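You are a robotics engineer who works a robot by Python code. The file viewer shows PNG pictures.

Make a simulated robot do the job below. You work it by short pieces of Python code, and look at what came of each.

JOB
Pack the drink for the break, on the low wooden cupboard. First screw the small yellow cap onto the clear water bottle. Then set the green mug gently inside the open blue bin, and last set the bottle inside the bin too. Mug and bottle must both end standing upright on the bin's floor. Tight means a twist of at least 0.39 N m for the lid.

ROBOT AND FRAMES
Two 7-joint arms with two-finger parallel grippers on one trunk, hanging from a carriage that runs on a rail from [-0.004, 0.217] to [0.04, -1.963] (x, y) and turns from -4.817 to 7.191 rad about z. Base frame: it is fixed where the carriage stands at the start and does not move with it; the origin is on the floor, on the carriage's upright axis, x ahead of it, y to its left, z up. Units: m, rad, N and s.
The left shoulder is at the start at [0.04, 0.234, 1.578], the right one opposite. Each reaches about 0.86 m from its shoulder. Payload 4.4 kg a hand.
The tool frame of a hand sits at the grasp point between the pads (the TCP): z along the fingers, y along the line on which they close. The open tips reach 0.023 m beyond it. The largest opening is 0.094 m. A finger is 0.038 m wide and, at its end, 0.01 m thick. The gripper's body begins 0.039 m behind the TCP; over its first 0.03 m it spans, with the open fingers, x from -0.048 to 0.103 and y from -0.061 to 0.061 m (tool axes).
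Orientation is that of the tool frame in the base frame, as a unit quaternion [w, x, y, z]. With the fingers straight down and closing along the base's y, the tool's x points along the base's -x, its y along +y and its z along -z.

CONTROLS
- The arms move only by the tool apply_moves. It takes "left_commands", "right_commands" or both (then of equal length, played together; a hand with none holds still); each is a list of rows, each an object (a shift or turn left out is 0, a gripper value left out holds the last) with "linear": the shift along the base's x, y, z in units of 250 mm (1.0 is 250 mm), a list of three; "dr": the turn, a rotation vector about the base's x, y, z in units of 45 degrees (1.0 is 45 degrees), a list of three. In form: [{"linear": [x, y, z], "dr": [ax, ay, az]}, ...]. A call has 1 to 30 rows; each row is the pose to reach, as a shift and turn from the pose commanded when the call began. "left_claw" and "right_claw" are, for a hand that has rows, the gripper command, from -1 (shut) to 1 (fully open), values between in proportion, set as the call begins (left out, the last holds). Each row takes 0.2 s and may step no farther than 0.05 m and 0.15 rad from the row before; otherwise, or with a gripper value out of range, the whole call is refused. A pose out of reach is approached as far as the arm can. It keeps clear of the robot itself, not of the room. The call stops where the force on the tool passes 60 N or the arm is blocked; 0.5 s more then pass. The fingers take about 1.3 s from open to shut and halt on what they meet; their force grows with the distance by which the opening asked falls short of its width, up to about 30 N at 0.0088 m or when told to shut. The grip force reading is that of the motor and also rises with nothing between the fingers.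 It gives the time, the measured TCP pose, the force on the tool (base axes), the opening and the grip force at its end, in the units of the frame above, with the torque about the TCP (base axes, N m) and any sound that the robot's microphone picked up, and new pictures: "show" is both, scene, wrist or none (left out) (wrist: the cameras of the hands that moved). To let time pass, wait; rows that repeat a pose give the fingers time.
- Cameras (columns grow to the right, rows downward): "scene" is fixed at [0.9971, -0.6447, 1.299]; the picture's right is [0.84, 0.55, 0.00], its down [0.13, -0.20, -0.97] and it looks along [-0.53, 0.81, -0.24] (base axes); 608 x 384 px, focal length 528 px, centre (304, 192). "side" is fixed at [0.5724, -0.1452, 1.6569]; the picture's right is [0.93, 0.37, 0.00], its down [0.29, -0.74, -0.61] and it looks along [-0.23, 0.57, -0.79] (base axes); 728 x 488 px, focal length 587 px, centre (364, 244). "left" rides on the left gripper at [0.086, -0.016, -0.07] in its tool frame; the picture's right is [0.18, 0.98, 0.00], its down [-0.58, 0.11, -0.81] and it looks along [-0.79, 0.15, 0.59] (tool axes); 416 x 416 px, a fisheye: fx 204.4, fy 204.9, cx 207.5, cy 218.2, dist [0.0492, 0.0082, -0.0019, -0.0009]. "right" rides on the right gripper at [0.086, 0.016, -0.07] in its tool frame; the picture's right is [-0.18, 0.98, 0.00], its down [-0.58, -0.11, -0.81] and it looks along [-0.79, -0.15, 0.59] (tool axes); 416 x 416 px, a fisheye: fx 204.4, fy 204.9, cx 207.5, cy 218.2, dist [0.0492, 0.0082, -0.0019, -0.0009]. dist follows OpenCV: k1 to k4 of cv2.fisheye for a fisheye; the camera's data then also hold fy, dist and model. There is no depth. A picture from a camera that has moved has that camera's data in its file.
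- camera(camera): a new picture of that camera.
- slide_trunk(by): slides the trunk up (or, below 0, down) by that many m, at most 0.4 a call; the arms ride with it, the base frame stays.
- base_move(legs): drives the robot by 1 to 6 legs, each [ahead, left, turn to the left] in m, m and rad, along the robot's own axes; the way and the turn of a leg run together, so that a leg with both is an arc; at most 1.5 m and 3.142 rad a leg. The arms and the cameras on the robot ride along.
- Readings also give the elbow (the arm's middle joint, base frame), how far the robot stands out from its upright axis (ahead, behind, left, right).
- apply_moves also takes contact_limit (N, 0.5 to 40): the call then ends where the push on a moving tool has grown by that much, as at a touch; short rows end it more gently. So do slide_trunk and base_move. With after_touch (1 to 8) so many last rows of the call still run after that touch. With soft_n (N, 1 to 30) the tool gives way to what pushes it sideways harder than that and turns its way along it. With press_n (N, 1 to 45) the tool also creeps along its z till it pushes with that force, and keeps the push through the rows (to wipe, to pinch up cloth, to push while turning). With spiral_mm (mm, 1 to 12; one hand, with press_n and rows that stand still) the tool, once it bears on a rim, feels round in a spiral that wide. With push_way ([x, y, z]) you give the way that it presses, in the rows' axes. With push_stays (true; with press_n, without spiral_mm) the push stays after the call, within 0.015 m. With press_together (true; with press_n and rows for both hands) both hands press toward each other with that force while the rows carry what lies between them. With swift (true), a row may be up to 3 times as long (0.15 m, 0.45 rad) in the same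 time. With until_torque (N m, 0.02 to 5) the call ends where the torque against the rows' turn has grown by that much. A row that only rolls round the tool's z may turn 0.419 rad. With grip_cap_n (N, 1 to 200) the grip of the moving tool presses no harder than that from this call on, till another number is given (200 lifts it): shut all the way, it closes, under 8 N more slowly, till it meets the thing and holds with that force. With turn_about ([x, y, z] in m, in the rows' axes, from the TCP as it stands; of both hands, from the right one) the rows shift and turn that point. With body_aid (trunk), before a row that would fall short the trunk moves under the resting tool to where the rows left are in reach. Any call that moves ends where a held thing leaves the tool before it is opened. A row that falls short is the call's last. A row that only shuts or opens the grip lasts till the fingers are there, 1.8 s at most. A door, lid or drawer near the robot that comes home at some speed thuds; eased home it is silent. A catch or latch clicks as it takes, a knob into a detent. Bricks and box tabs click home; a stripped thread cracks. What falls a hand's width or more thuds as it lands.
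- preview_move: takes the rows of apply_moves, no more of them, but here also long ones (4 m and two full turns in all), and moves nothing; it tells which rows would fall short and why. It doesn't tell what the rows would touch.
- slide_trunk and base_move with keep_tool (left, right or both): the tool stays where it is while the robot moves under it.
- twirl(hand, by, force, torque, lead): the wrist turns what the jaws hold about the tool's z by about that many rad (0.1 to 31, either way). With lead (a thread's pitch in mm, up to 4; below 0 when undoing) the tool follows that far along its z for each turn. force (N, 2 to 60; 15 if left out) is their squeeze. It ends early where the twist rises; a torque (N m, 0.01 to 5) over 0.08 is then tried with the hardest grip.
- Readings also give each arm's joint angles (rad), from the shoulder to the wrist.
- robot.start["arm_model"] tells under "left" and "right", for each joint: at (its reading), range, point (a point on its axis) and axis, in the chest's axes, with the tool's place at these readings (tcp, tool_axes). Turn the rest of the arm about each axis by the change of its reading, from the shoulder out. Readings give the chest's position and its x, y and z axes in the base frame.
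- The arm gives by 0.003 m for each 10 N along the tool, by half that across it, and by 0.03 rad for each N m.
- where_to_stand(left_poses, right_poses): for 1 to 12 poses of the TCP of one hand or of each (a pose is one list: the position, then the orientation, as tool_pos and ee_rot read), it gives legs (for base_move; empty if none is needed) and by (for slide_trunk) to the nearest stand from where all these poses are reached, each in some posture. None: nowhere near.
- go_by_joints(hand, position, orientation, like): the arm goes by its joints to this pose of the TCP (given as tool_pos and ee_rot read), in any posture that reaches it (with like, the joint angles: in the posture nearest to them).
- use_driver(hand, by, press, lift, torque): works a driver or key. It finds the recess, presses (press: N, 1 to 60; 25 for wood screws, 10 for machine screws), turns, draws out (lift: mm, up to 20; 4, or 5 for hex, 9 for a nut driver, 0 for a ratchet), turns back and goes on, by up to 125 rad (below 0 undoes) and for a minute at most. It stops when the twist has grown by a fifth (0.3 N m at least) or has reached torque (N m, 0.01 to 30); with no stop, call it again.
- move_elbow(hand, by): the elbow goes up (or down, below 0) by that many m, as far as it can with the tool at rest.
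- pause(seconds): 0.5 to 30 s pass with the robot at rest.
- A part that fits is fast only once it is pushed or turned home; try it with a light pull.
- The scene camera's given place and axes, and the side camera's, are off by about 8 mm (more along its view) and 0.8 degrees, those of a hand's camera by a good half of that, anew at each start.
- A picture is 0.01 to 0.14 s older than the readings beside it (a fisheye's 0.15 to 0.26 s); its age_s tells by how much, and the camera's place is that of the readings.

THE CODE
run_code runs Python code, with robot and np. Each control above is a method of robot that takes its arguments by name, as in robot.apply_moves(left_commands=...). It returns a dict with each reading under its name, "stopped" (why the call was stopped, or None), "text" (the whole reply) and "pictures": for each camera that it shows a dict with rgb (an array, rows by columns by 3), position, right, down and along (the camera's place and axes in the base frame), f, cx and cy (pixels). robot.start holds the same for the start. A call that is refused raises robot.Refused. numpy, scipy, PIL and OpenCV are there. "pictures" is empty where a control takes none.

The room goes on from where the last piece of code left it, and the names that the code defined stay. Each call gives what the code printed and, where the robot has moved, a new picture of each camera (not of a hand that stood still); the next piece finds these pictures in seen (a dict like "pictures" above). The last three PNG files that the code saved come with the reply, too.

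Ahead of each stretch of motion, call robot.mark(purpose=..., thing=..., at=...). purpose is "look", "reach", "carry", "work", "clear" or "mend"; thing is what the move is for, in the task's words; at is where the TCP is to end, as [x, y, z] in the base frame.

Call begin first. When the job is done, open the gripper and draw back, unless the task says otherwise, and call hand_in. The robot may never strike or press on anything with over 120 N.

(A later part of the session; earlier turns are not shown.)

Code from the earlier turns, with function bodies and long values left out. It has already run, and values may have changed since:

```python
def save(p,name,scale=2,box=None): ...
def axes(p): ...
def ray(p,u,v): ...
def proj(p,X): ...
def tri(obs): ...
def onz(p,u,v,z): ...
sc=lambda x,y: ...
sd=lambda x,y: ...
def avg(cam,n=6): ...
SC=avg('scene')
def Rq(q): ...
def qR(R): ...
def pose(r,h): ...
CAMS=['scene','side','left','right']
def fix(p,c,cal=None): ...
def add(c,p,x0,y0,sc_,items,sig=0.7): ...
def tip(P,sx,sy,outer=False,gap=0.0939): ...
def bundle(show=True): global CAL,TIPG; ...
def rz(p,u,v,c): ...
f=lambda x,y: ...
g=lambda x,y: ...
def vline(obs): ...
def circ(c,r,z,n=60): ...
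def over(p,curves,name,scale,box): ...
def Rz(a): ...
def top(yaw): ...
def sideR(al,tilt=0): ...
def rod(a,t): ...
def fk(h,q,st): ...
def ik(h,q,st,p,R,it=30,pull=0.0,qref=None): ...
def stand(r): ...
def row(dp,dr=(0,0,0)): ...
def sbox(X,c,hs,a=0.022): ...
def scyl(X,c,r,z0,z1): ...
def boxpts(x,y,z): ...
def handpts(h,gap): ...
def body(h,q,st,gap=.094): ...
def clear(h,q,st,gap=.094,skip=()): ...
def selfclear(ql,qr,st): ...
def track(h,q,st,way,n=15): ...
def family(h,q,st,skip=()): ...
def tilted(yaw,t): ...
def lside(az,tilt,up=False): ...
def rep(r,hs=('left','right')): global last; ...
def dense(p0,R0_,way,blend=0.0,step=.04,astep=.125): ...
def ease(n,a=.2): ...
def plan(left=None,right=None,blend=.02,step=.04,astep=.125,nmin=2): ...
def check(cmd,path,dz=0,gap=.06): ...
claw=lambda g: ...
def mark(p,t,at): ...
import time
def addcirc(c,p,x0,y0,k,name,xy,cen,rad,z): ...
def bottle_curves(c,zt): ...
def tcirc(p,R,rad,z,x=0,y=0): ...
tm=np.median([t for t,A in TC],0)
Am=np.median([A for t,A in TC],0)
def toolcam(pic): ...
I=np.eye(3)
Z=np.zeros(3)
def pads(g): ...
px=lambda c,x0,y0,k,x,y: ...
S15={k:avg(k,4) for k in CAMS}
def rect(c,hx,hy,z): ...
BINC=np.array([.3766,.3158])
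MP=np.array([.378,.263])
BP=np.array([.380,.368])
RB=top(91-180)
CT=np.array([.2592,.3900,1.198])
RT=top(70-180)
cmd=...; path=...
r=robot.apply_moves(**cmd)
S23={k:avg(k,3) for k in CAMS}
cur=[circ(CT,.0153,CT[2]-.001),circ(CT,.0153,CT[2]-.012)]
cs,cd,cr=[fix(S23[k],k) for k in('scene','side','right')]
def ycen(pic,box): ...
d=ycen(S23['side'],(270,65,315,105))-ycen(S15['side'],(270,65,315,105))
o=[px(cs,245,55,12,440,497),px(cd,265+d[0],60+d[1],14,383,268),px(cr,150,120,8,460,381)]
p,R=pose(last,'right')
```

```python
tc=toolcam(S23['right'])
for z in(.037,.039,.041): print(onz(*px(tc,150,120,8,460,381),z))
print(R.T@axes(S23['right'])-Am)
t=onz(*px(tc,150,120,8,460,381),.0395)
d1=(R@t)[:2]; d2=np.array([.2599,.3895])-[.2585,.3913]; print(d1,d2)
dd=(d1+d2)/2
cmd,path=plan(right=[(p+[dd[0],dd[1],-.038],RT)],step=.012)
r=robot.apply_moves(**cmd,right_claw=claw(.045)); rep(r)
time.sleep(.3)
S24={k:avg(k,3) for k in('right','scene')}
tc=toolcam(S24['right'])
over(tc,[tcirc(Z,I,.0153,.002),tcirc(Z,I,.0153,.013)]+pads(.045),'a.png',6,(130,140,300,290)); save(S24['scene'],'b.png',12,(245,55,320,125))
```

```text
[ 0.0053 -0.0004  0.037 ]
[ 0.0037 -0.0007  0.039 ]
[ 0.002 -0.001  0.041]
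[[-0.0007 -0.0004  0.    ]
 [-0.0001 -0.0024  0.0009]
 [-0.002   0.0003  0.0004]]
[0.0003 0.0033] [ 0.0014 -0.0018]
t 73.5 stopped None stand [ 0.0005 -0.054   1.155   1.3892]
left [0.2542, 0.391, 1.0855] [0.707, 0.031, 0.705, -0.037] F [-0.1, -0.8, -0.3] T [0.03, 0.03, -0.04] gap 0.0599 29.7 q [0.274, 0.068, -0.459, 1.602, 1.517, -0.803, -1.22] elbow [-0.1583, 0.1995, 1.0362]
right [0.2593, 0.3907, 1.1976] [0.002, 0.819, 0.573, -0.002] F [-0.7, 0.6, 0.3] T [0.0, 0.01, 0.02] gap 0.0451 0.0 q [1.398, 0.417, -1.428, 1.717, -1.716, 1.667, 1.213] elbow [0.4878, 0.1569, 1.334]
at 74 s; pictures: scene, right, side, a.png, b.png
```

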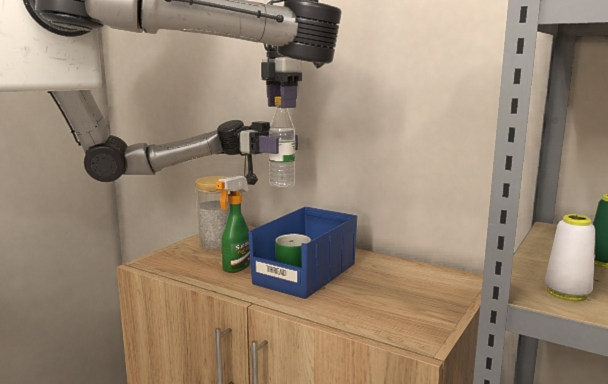

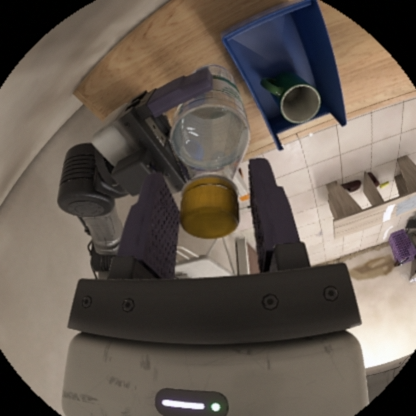

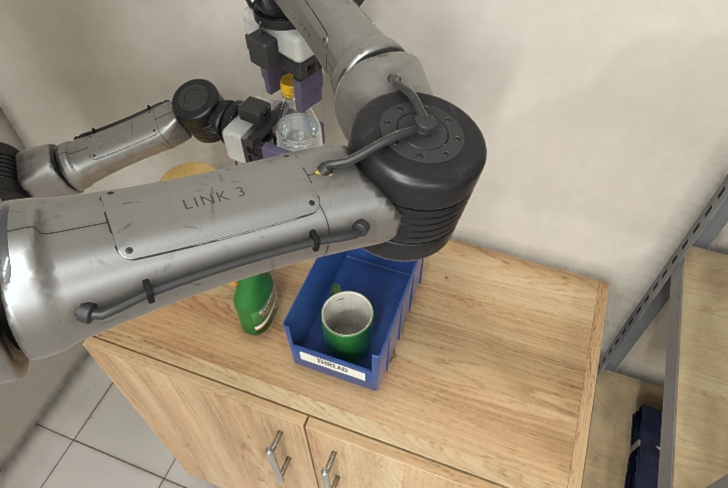

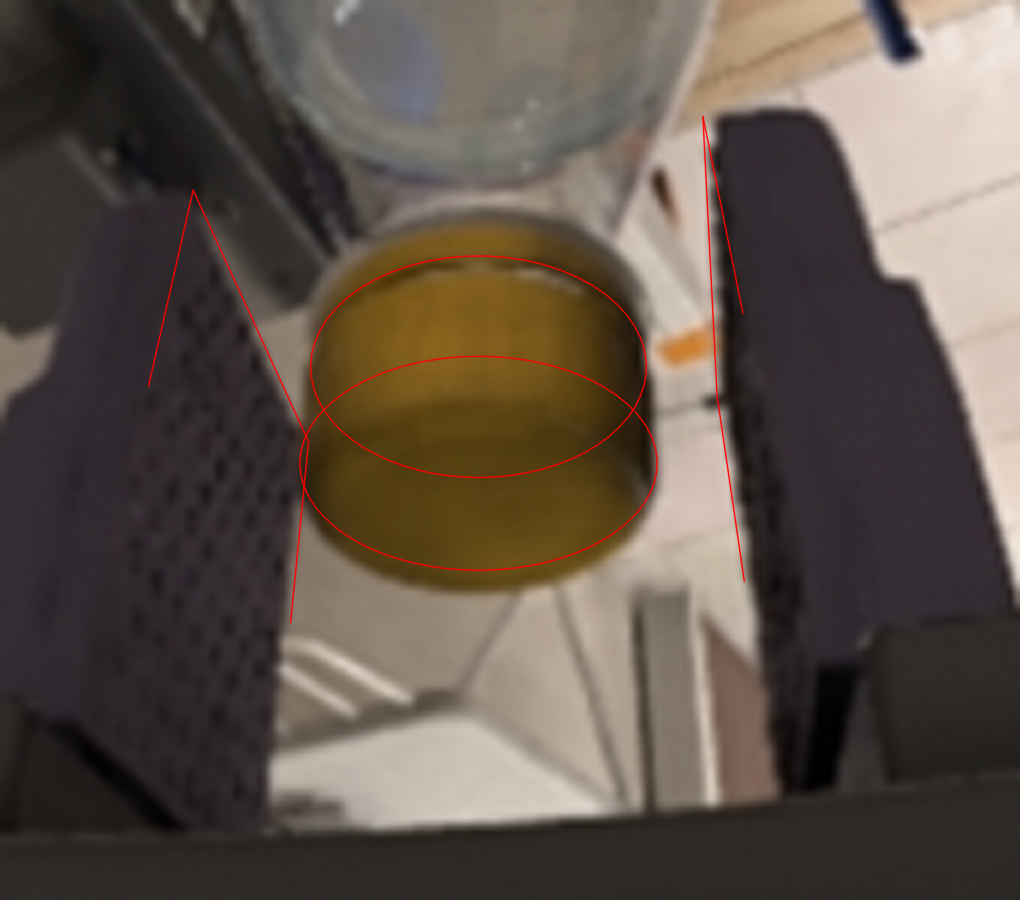

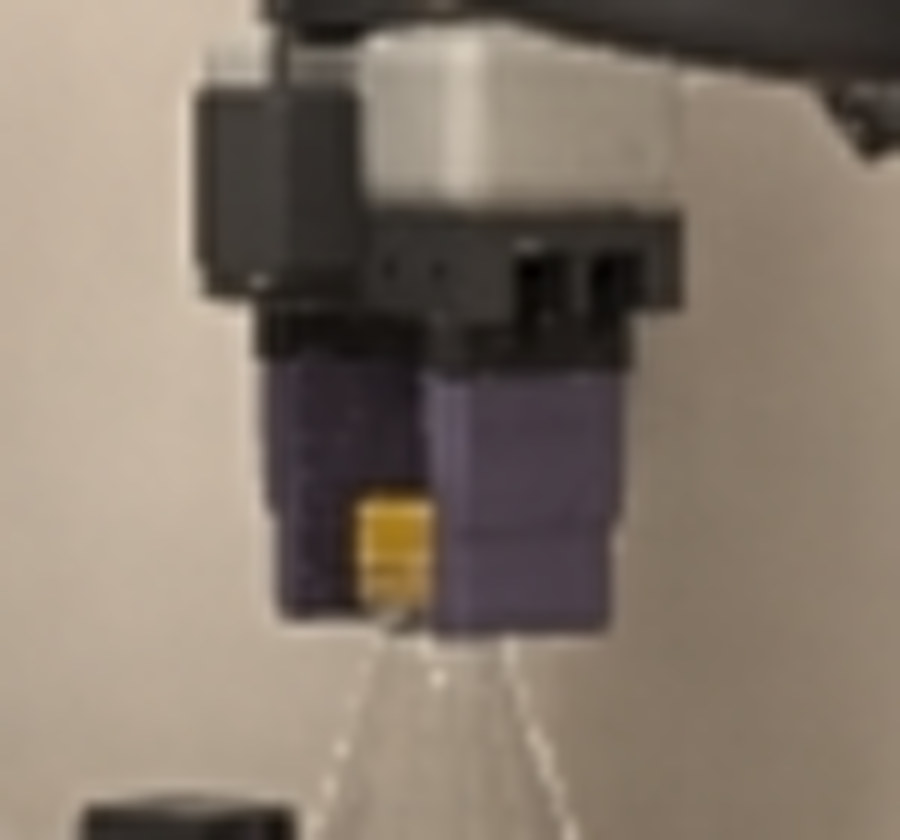

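```python
r=robot.apply_moves(right_commands=[row([0,0,0])],right_claw=-1); rep(r)
mark('work','small yellow cap',pose(last,'right')[0]+[0,0,.004])
r=robot.apply_moves(right_commands=[row([0,0,.002]),row([0,0,.004])],right_claw=-1); rep(r)
S25={k:avg(k,3) for k in('right',)}
save(np.hstack([S24['right']['rgb'][150:260,150:270],S25['right']['rgb'][150:260,150:270]]),'a.png',6)
```

```text
t 74.7 stopped None stand [ 0.0005 -0.054   1.155   1.3892]
left [0.2543, 0.3908, 1.0855] [0.707, 0.032, 0.706, -0.037] F [-0.4, 0.1, -0.3] T [0.04, 0.09, -0.04] gap 0.0599 30.2 q [0.274, 0.068, -0.459, 1.602, 1.515, -0.803, -1.22] elbow [-0.1583, 0.1995, 1.0362]
right [0.2594, 0.3905, 1.1979] [0.001, 0.819, 0.573, -0.001] F [-0.5, 0.5, -0.2] T [0.0, -0.04, -0.02] gap 0.0309 29.8 q [1.398, 0.417, -1.426, 1.717, -1.716, 1.667, 1.213] elbow [0.4888, 0.1578, 1.3346]
t 75.5 stopped None stand [ 0.0006 -0.054   1.155   1.3891]
left [0.2538, 0.3906, 1.0881] [0.708, 0.031, 0.705, -0.037] F [0.0, -1.3, 2.5] T [0.09, 0.06, 0.02] gap 0.0599 29.7 q [0.276, 0.068, -0.459, 1.606, 1.513, -0.803, -1.216] elbow [-0.1548, 0.2013, 1.0366]
right [0.2596, 0.3907, 1.1994] [0.002, 0.819, 0.573, 0.0] F [-0.2, 0.1, -6.8] T [0.06, -0.06, 0.0] gap 0.0309 30.4 q [1.401, 0.417, -1.426, 1.719, -1.712, 1.67, 1.215] elbow [0.4873, 0.1588, 1.3355]
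at 75 s; pictures: scene, right, left, side, a.png
```

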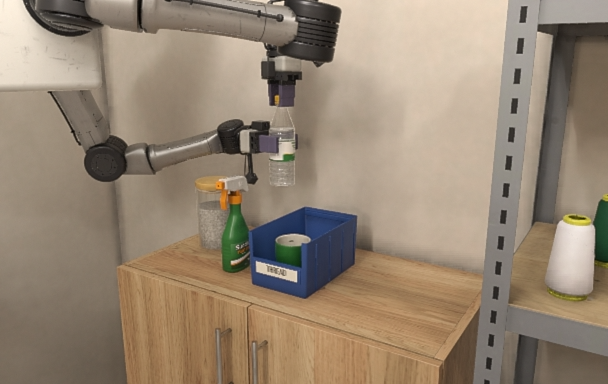

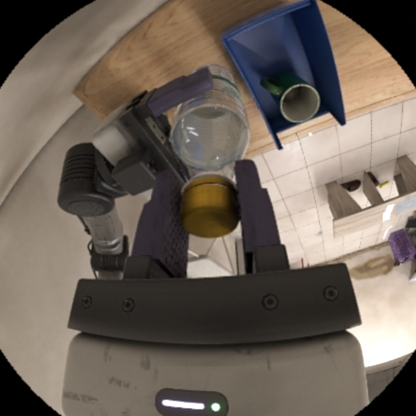

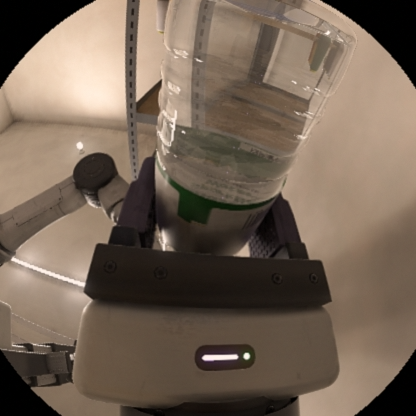

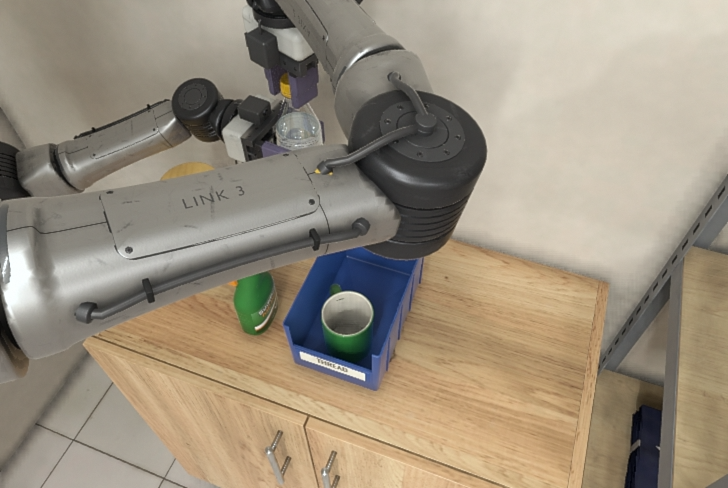

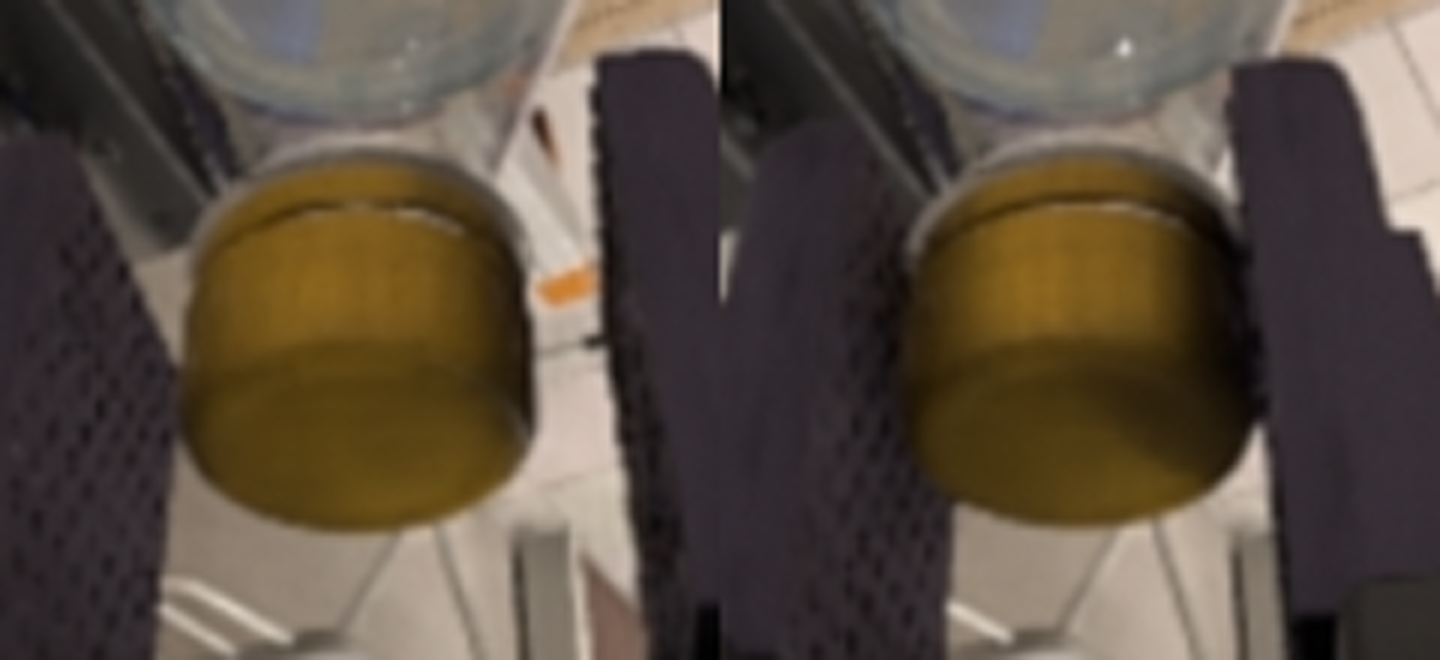

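```python
pl,Rl=pose(last,'left')
mark('clear','clear water bottle',pl)
r=robot.apply_moves(left_commands=[row([0,0,0])],left_claw=1); rep(r)
assert r['left_finger_gap']>.088 and r['right_finger_gap']>.028
pl,Rl=pose(last,'left'); p,R=pose(last,'right'); BP=np.array([.381,.367])
cmd,path=plan(right=[(p+[.07,-.006,0],RT),([BP[0]-.003,BP[1]+.001,1.185],RT),([*BP,1.148],RT)],left=[(pl+[-.015,.001,.03],Rl),(pl+[-.09,-.005,.07],Rl)],step=.02,blend=.012)
check(cmd,path,gap=.06)
mark('carry','clear water bottle',[*BP,1.016])
r=robot.apply_moves(**cmd,right_claw=-1); rep(r)
time.sleep(.3)
S26={k:avg(k,3) for k in CAMS}; p,R=pose(r,'right')
def dens(C): return np.vstack([np.linspace(a,b,20) for a,b in zip(C,C[1:])])
cur=bottle_curves(p,p[2]-.001)[:3]+[dens(rect(BINC,.073,.1153,.923)),circ(p,.033,.803)]
over(fix(S26['right'],'right'),cur,'a.png',4,(90,0,330,250)); over(fix(S26['scene'],'scene'),cur,'b.png',6,(240,100,380,300)); over(fix(S26['left'],'left'),cur[:3],'c.png',4,(110,0,330,220))
```

```text
t 76.4 stopped None stand [ 0.0005 -0.054   1.155   1.3892]
left [0.2543, 0.3888, 1.0866] [0.707, 0.032, 0.705, -0.036] F [0.6, -1.1, 1.2] T [0.01, -0.01, -0.02] gap 0.0941 0.0 q [0.274, 0.068, -0.459, 1.604, 1.515, -0.803, -1.22] elbow [-0.1559, 0.1977, 1.0344]
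right [0.2597, 0.3906, 1.1995] [0.002, 0.819, 0.573, -0.002] F [-0.6, -0.5, -4.4] T [-0.01, -0.02, -0.02] gap 0.0309 29.8 q [1.401, 0.417, -1.422, 1.717, -1.709, 1.672, 1.215] elbow [0.4873, 0.1588, 1.3355]
rows 10 {'left': (0.019, 'hand', 'jar', 1), 'right': (0.046, 'hand', 'wall', 0)} self (0.033, 'hand', 'hand', 1)
left end q [ 0.21  0.25 -0.38  1.95  1.48 -0.86 -0.94] elbow [-0.2312  0.2047  1.0373] [(0.058, 'hand', 'jar'), (0.076, 'wrist', 'wall'), (0.083, 'fore', 'wall')]
right end q [ 1.32  0.67 -1.44  1.71 -1.77  1.57  0.96] elbow [0.5435 0.0833 1.3158] [(0.072, 'hand', 'wall'), (0.117, 'wrist', 'wall'), (0.123, 'fore', 'wall')]
every row is in reach
t 78.9 stopped None stand [ 0.0005 -0.054   1.155   1.3892]
left [0.1637, 0.385, 1.1574] [0.707, 0.032, 0.705, -0.037] F [-0.8, 0.3, -0.5] T [0.02, 0.02, 0.02] gap 0.0941 0.1 q [0.208, 0.258, -0.379, 1.951, 1.485, -0.855, -0.939] elbow [-0.2297, 0.2078, 1.0403]
right [0.381, 0.3672, 1.1502] [-0.003, 0.819, 0.574, 0.002] F [-0.3, 0.2, -3.4] T [0.04, -0.01, 0.0] gap 0.0309 29.8 q [1.319, 0.663, -1.433, 1.712, -1.773, 1.574, 0.965] elbow [0.5443, 0.0814, 1.3145]
at 79 s; pictures: scene, right, left, side, a.png, b.png, c.png
```

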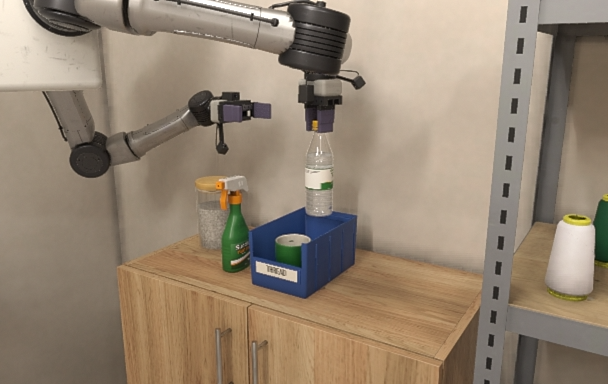

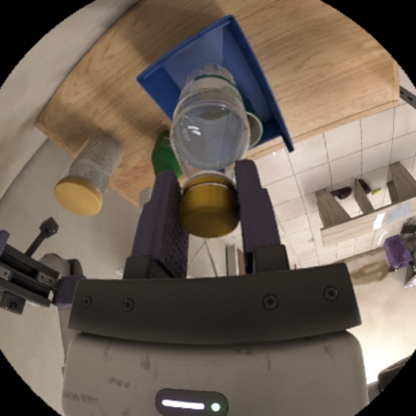

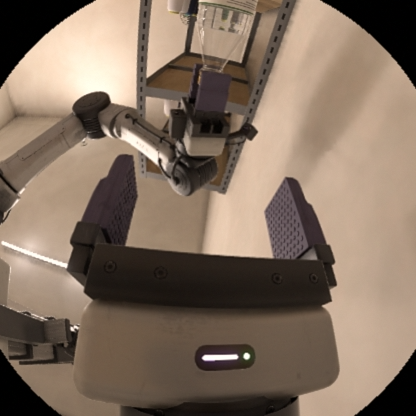

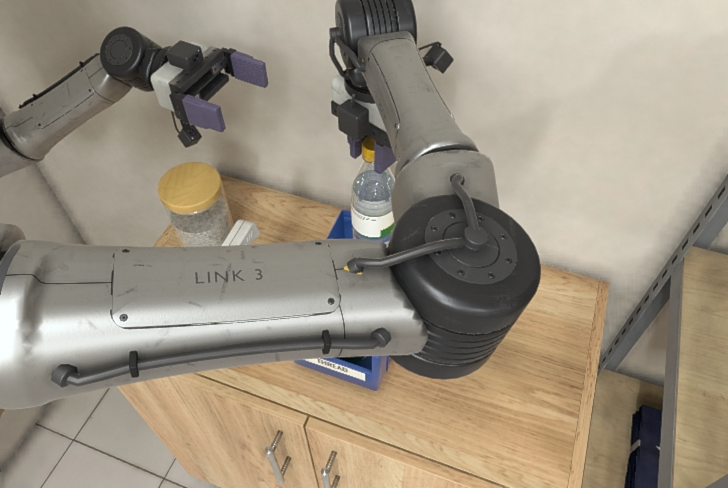

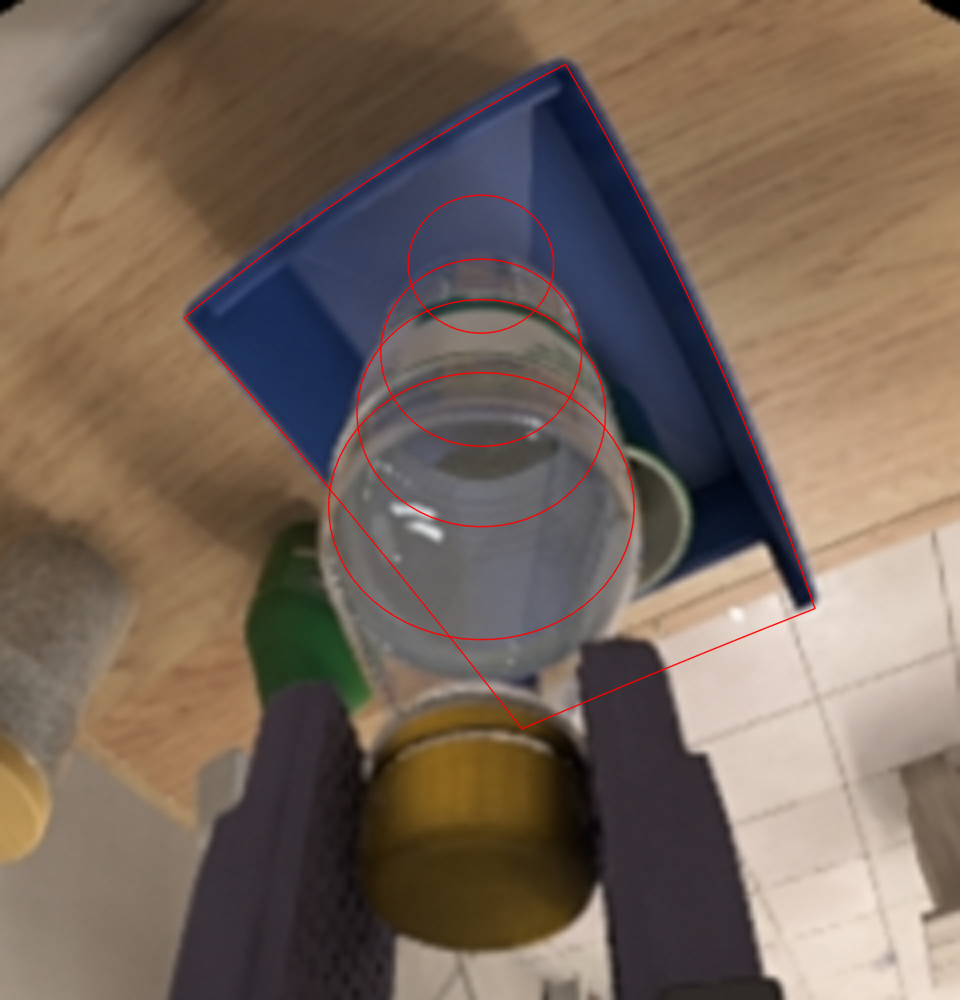

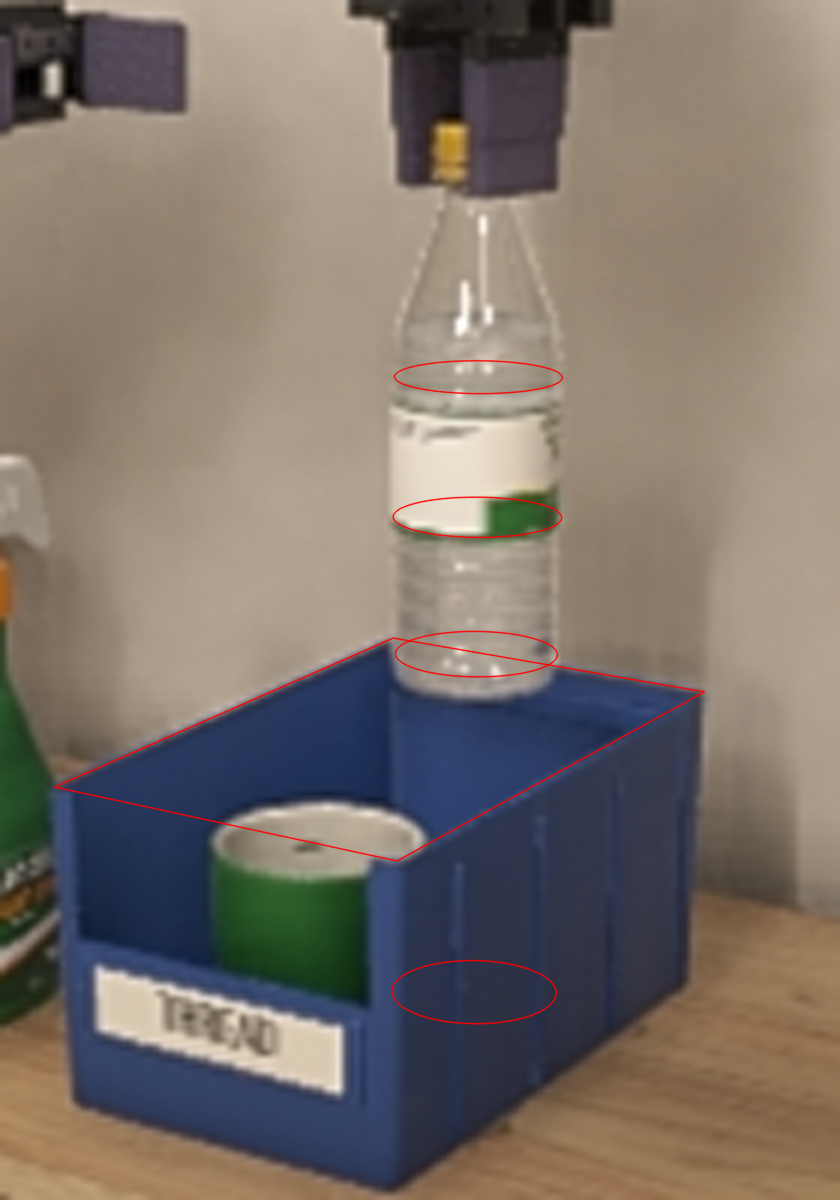

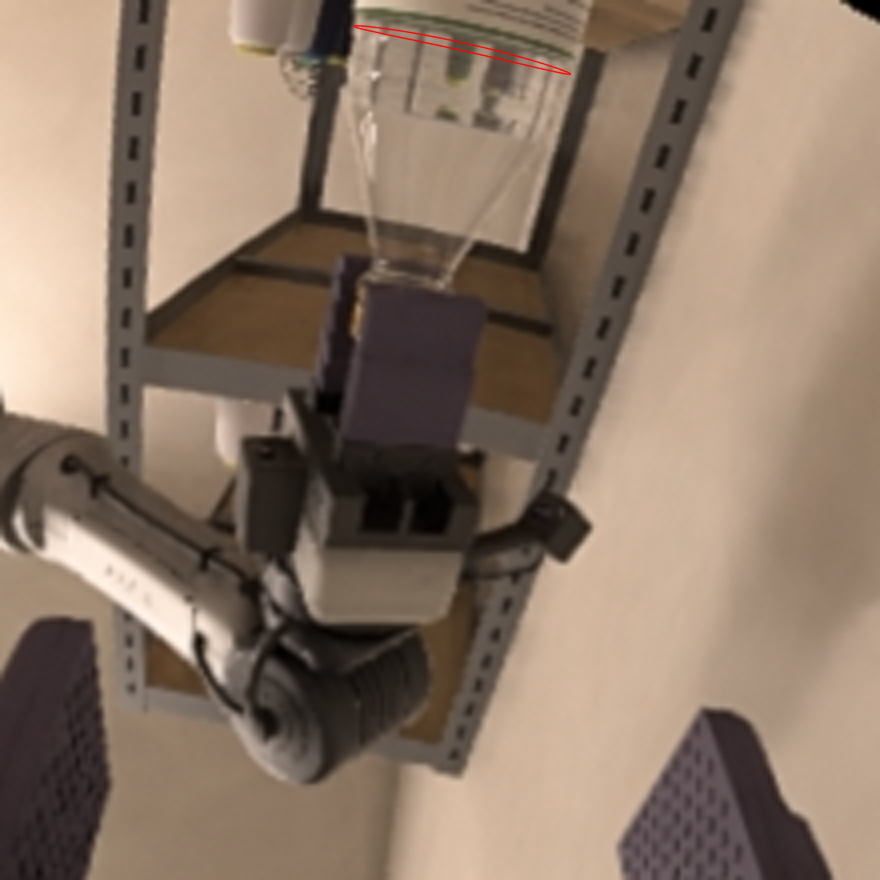

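```python
p,R=pose(last,'right')
cmd,path=plan(right=[([p[0],p[1],1.031],R)],step=.021)
r=robot.apply_moves(**cmd); rep(r,['right'])
assert not r['stopped'] and r['right_force'][2]<-2
r=robot.apply_moves(right_commands=[row([0,0,-z]) for z in np.arange(.003,.0231,.002)],contact_limit=3.5); rep(r,['right'])
S27={k:avg(k,3) for k in('right','scene')}; p,R=pose(r,'right')
cur=bottle_curves(p,p[2]-.001)[:3]+[dens(rect(BINC,.073,.1153,.923))]
over(fix(S27['right'],'right'),cur,'a.png',3,(40,0,380,280)); over(fix(S27['scene'],'scene'),cur,'b.png',6,(240,130,380,300))
```

```text
t 80.8 stopped None stand [ 0.0007 -0.0551  1.155   1.3888]
right [0.3789, 0.3675, 1.0304] [-0.003, 0.819, 0.574, 0.002] F [-0.1, 0.4, -5.8] T [0.02, 0.0, 0.02] gap 0.0309 30.0 q [1.168, 0.613, -1.527, 1.578, -1.909, 1.379, 0.92] elbow [0.5256, 0.0857, 1.2577]
t 82.8 stopped stopped in row 8 (right hand): the force on the tool changed by as much as was asked; the commanded pose now lies on the row's line, as far along as the tool got stand [ 0.0008 -0.055   1.155   1.3888]
right [0.38, 0.3678, 1.0176] [-0.002, 0.819, 0.573, 0.002] F [0.3, -0.4, -2.2] T [-0.05, 0.03, 0.0] gap 0.0309 30.2 q [1.15, 0.607, -1.532, 1.557, -1.92, 1.361, 0.909] elbow [0.5237, 0.0803, 1.2543]
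at 83 s; pictures: scene, right, side, a.png, b.png
```

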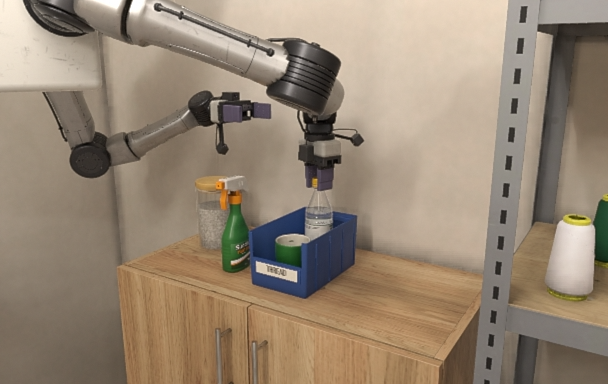

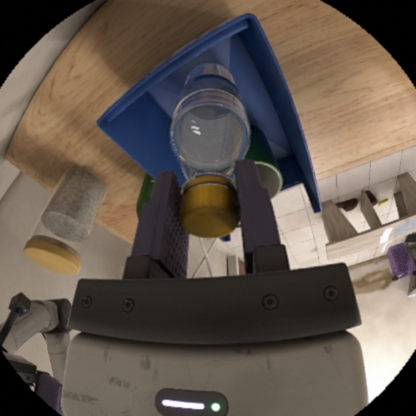

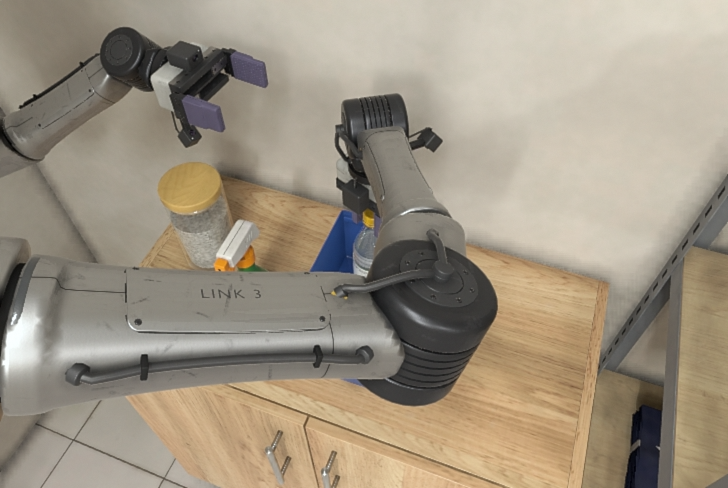

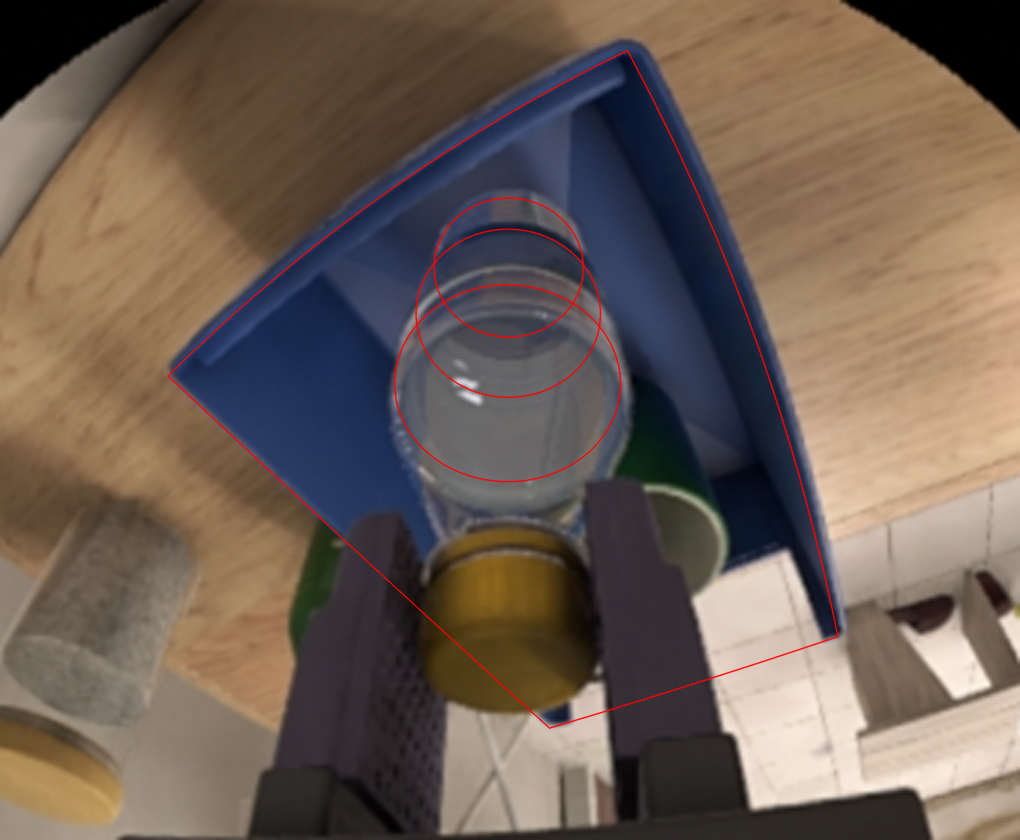

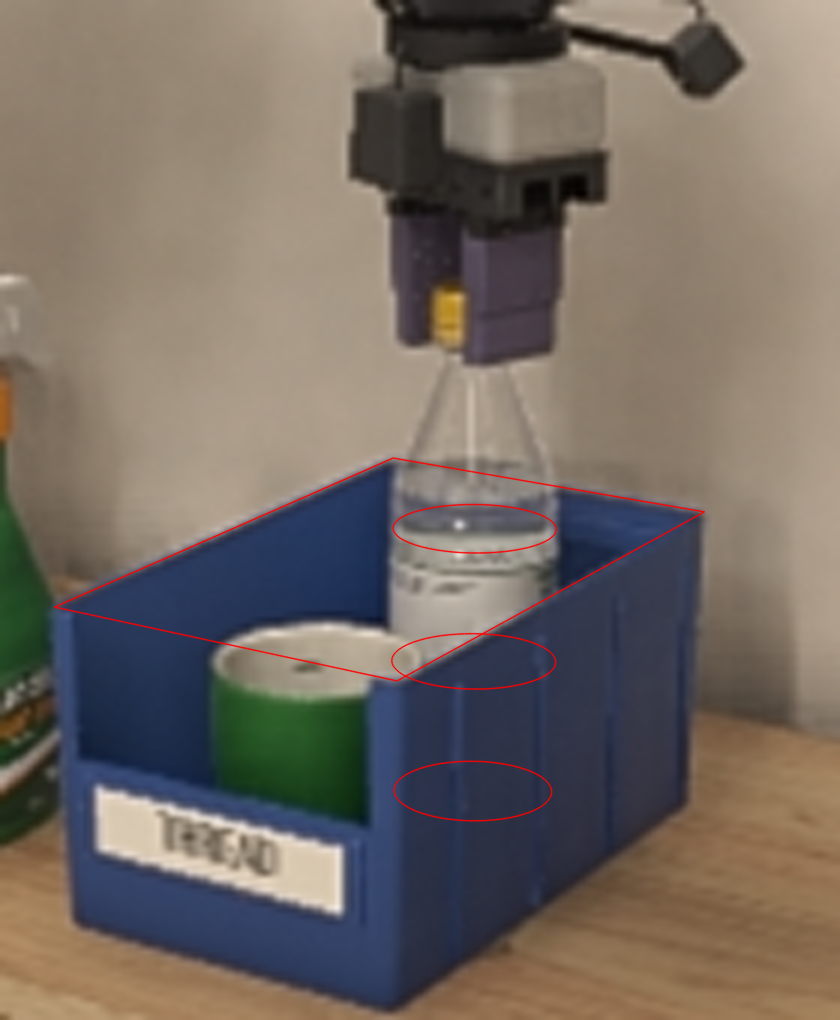

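```python
p,R=pose(last,'right'); end=np.array([.53,.29,1.16])
mark('clear','clear water bottle',end)
r=robot.apply_moves(right_commands=[row([0,0,0])],right_claw=claw(.06)); rep(r,['right'])
assert r['right_finger_gap']>.055
p,R=pose(last,'right')
cmd,path=plan(right=[(p+[0,0,.08],R),(end,R)],step=.04,blend=.015); check(cmd,path,gap=.094)
r=robot.apply_moves(**cmd,right_claw=1); rep(r)
time.sleep(.5)
SF={k:avg(k,4) for k in CAMS}
save(np.vstack([SC['rgb'][165:340,180:440],SF['scene']['rgb'][165:340,180:440]]),'a.png',4)
save(SF['side'],'b.png',4,(150,140,450,400))
```

```text
t 84.0 stopped None stand [ 0.0009 -0.0549  1.155   1.3888]
right [0.3799, 0.3678, 1.0175] [-0.002, 0.819, 0.573, 0.002] F [0.4, -0.5, 0.4] T [-0.01, 0.02, -0.02] gap 0.0599 0.1 q [1.15, 0.607, -1.532, 1.557, -1.92, 1.361, 0.911] elbow [0.5237, 0.0803, 1.2543]
rows 8 {'right': (0.071, 'hand', 'wall', 0)} self (0.137, 'hand', 'hand', 0)
right end q [ 1.33  1.   -1.42  1.72 -1.71  1.53  0.64] elbow [ 0.5946 -0.031   1.3384] [(0.153, 'hand', 'wall'), (0.175, 'elbow', 'shelf'), (0.191, 'fore', 'shelf')]
every row is in reach
t 86.0 stopped None stand [ 0.001  -0.0549  1.155   1.3888]
left [0.1637, 0.3854, 1.1571] [0.708, 0.031, 0.705, -0.036] F [0.1, -0.2, 0.6] T [-0.02, 0.0, 0.0] gap 0.0941 0.0 q [0.209, 0.26, -0.379, 1.951, 1.485, -0.855, -0.939] elbow [-0.2297, 0.2078, 1.0403]
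right [0.531, 0.2896, 1.1591] [-0.002, 0.819, 0.573, 0.002] F [-0.1, 0.0, 0.3] T [0.03, -0.04, -0.02] gap 0.0939 0.0 q [1.306, 1.002, -1.393, 1.721, -1.719, 1.538, 0.639] elbow [0.5964, -0.0331, 1.3331]
at 86 s; pictures: scene, right, side, a.png, b.png
```

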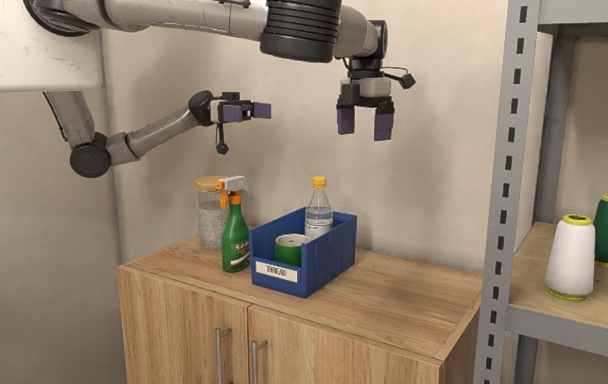

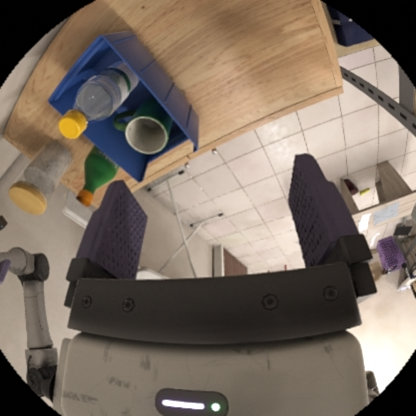

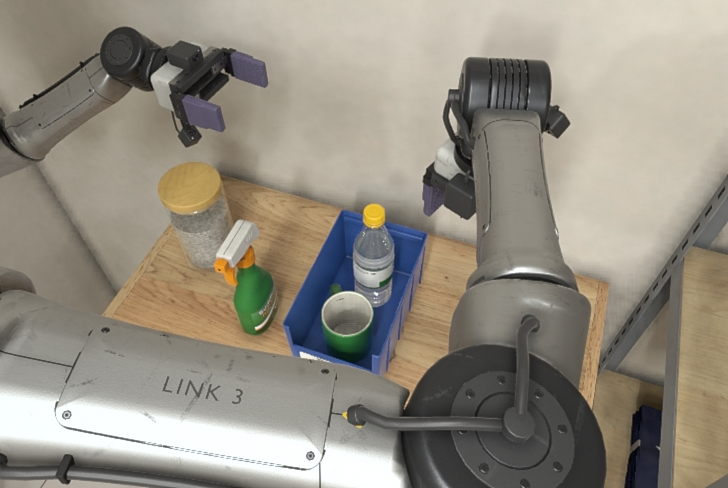

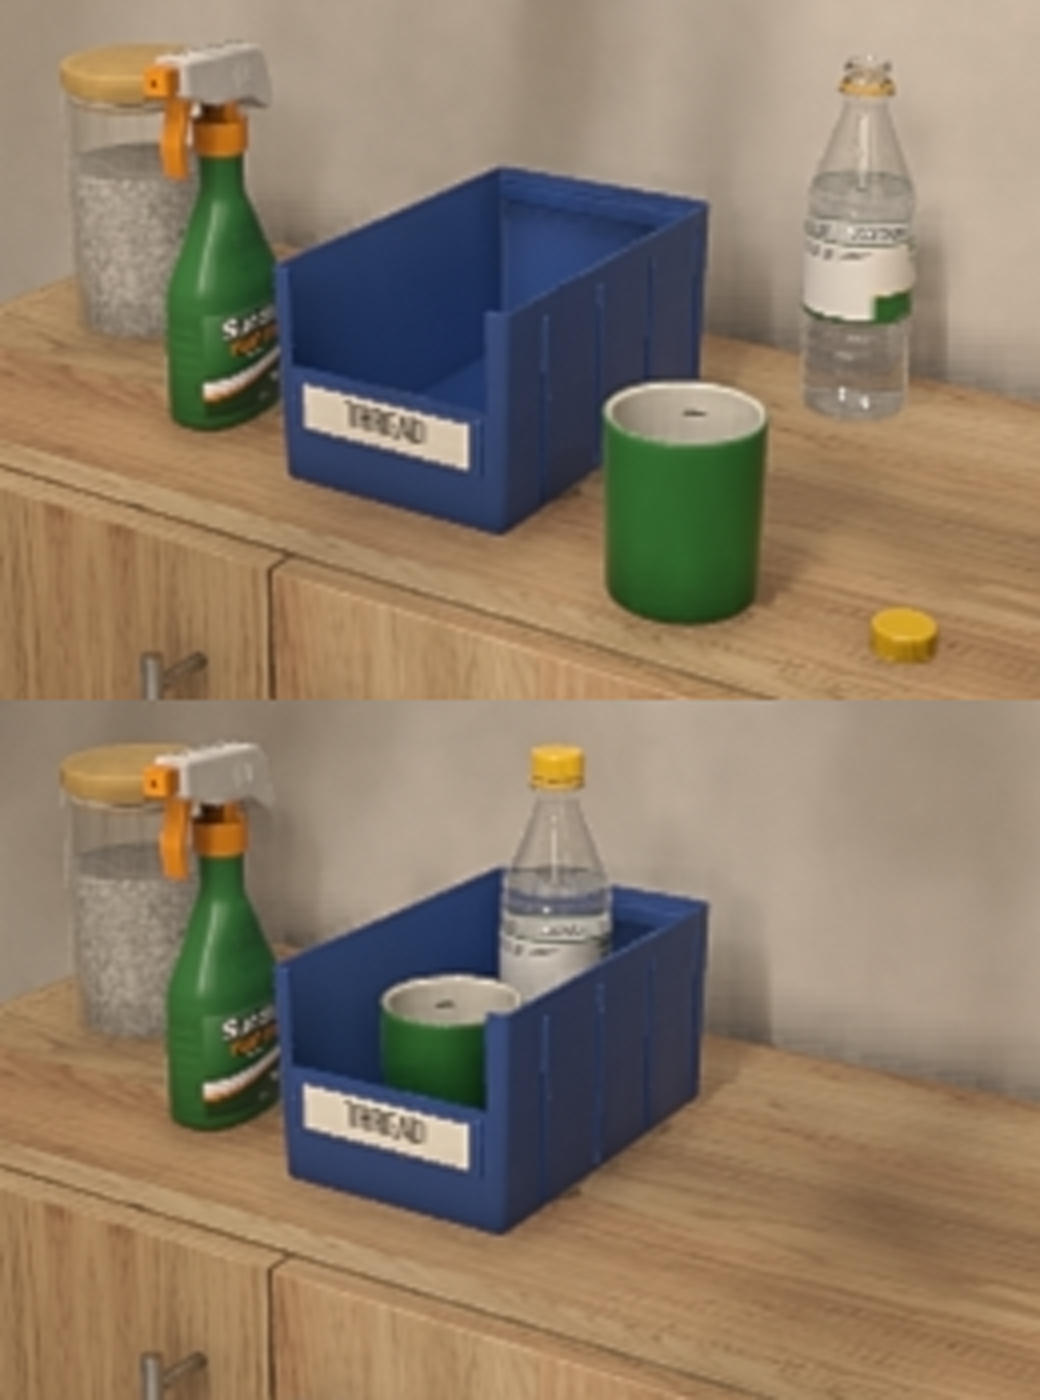

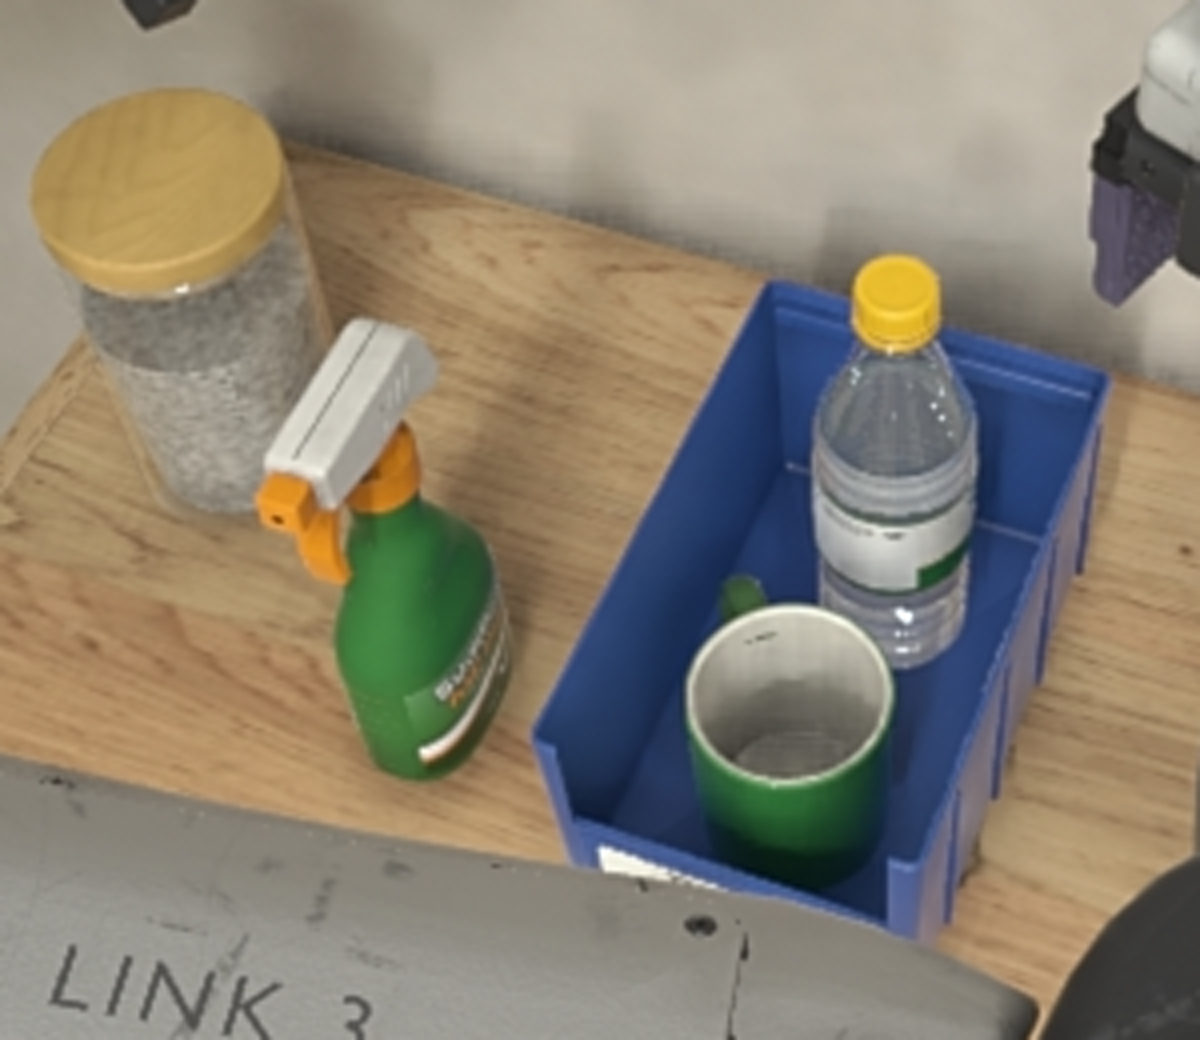

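Request:
hand_in()

```text
Handed in.
```

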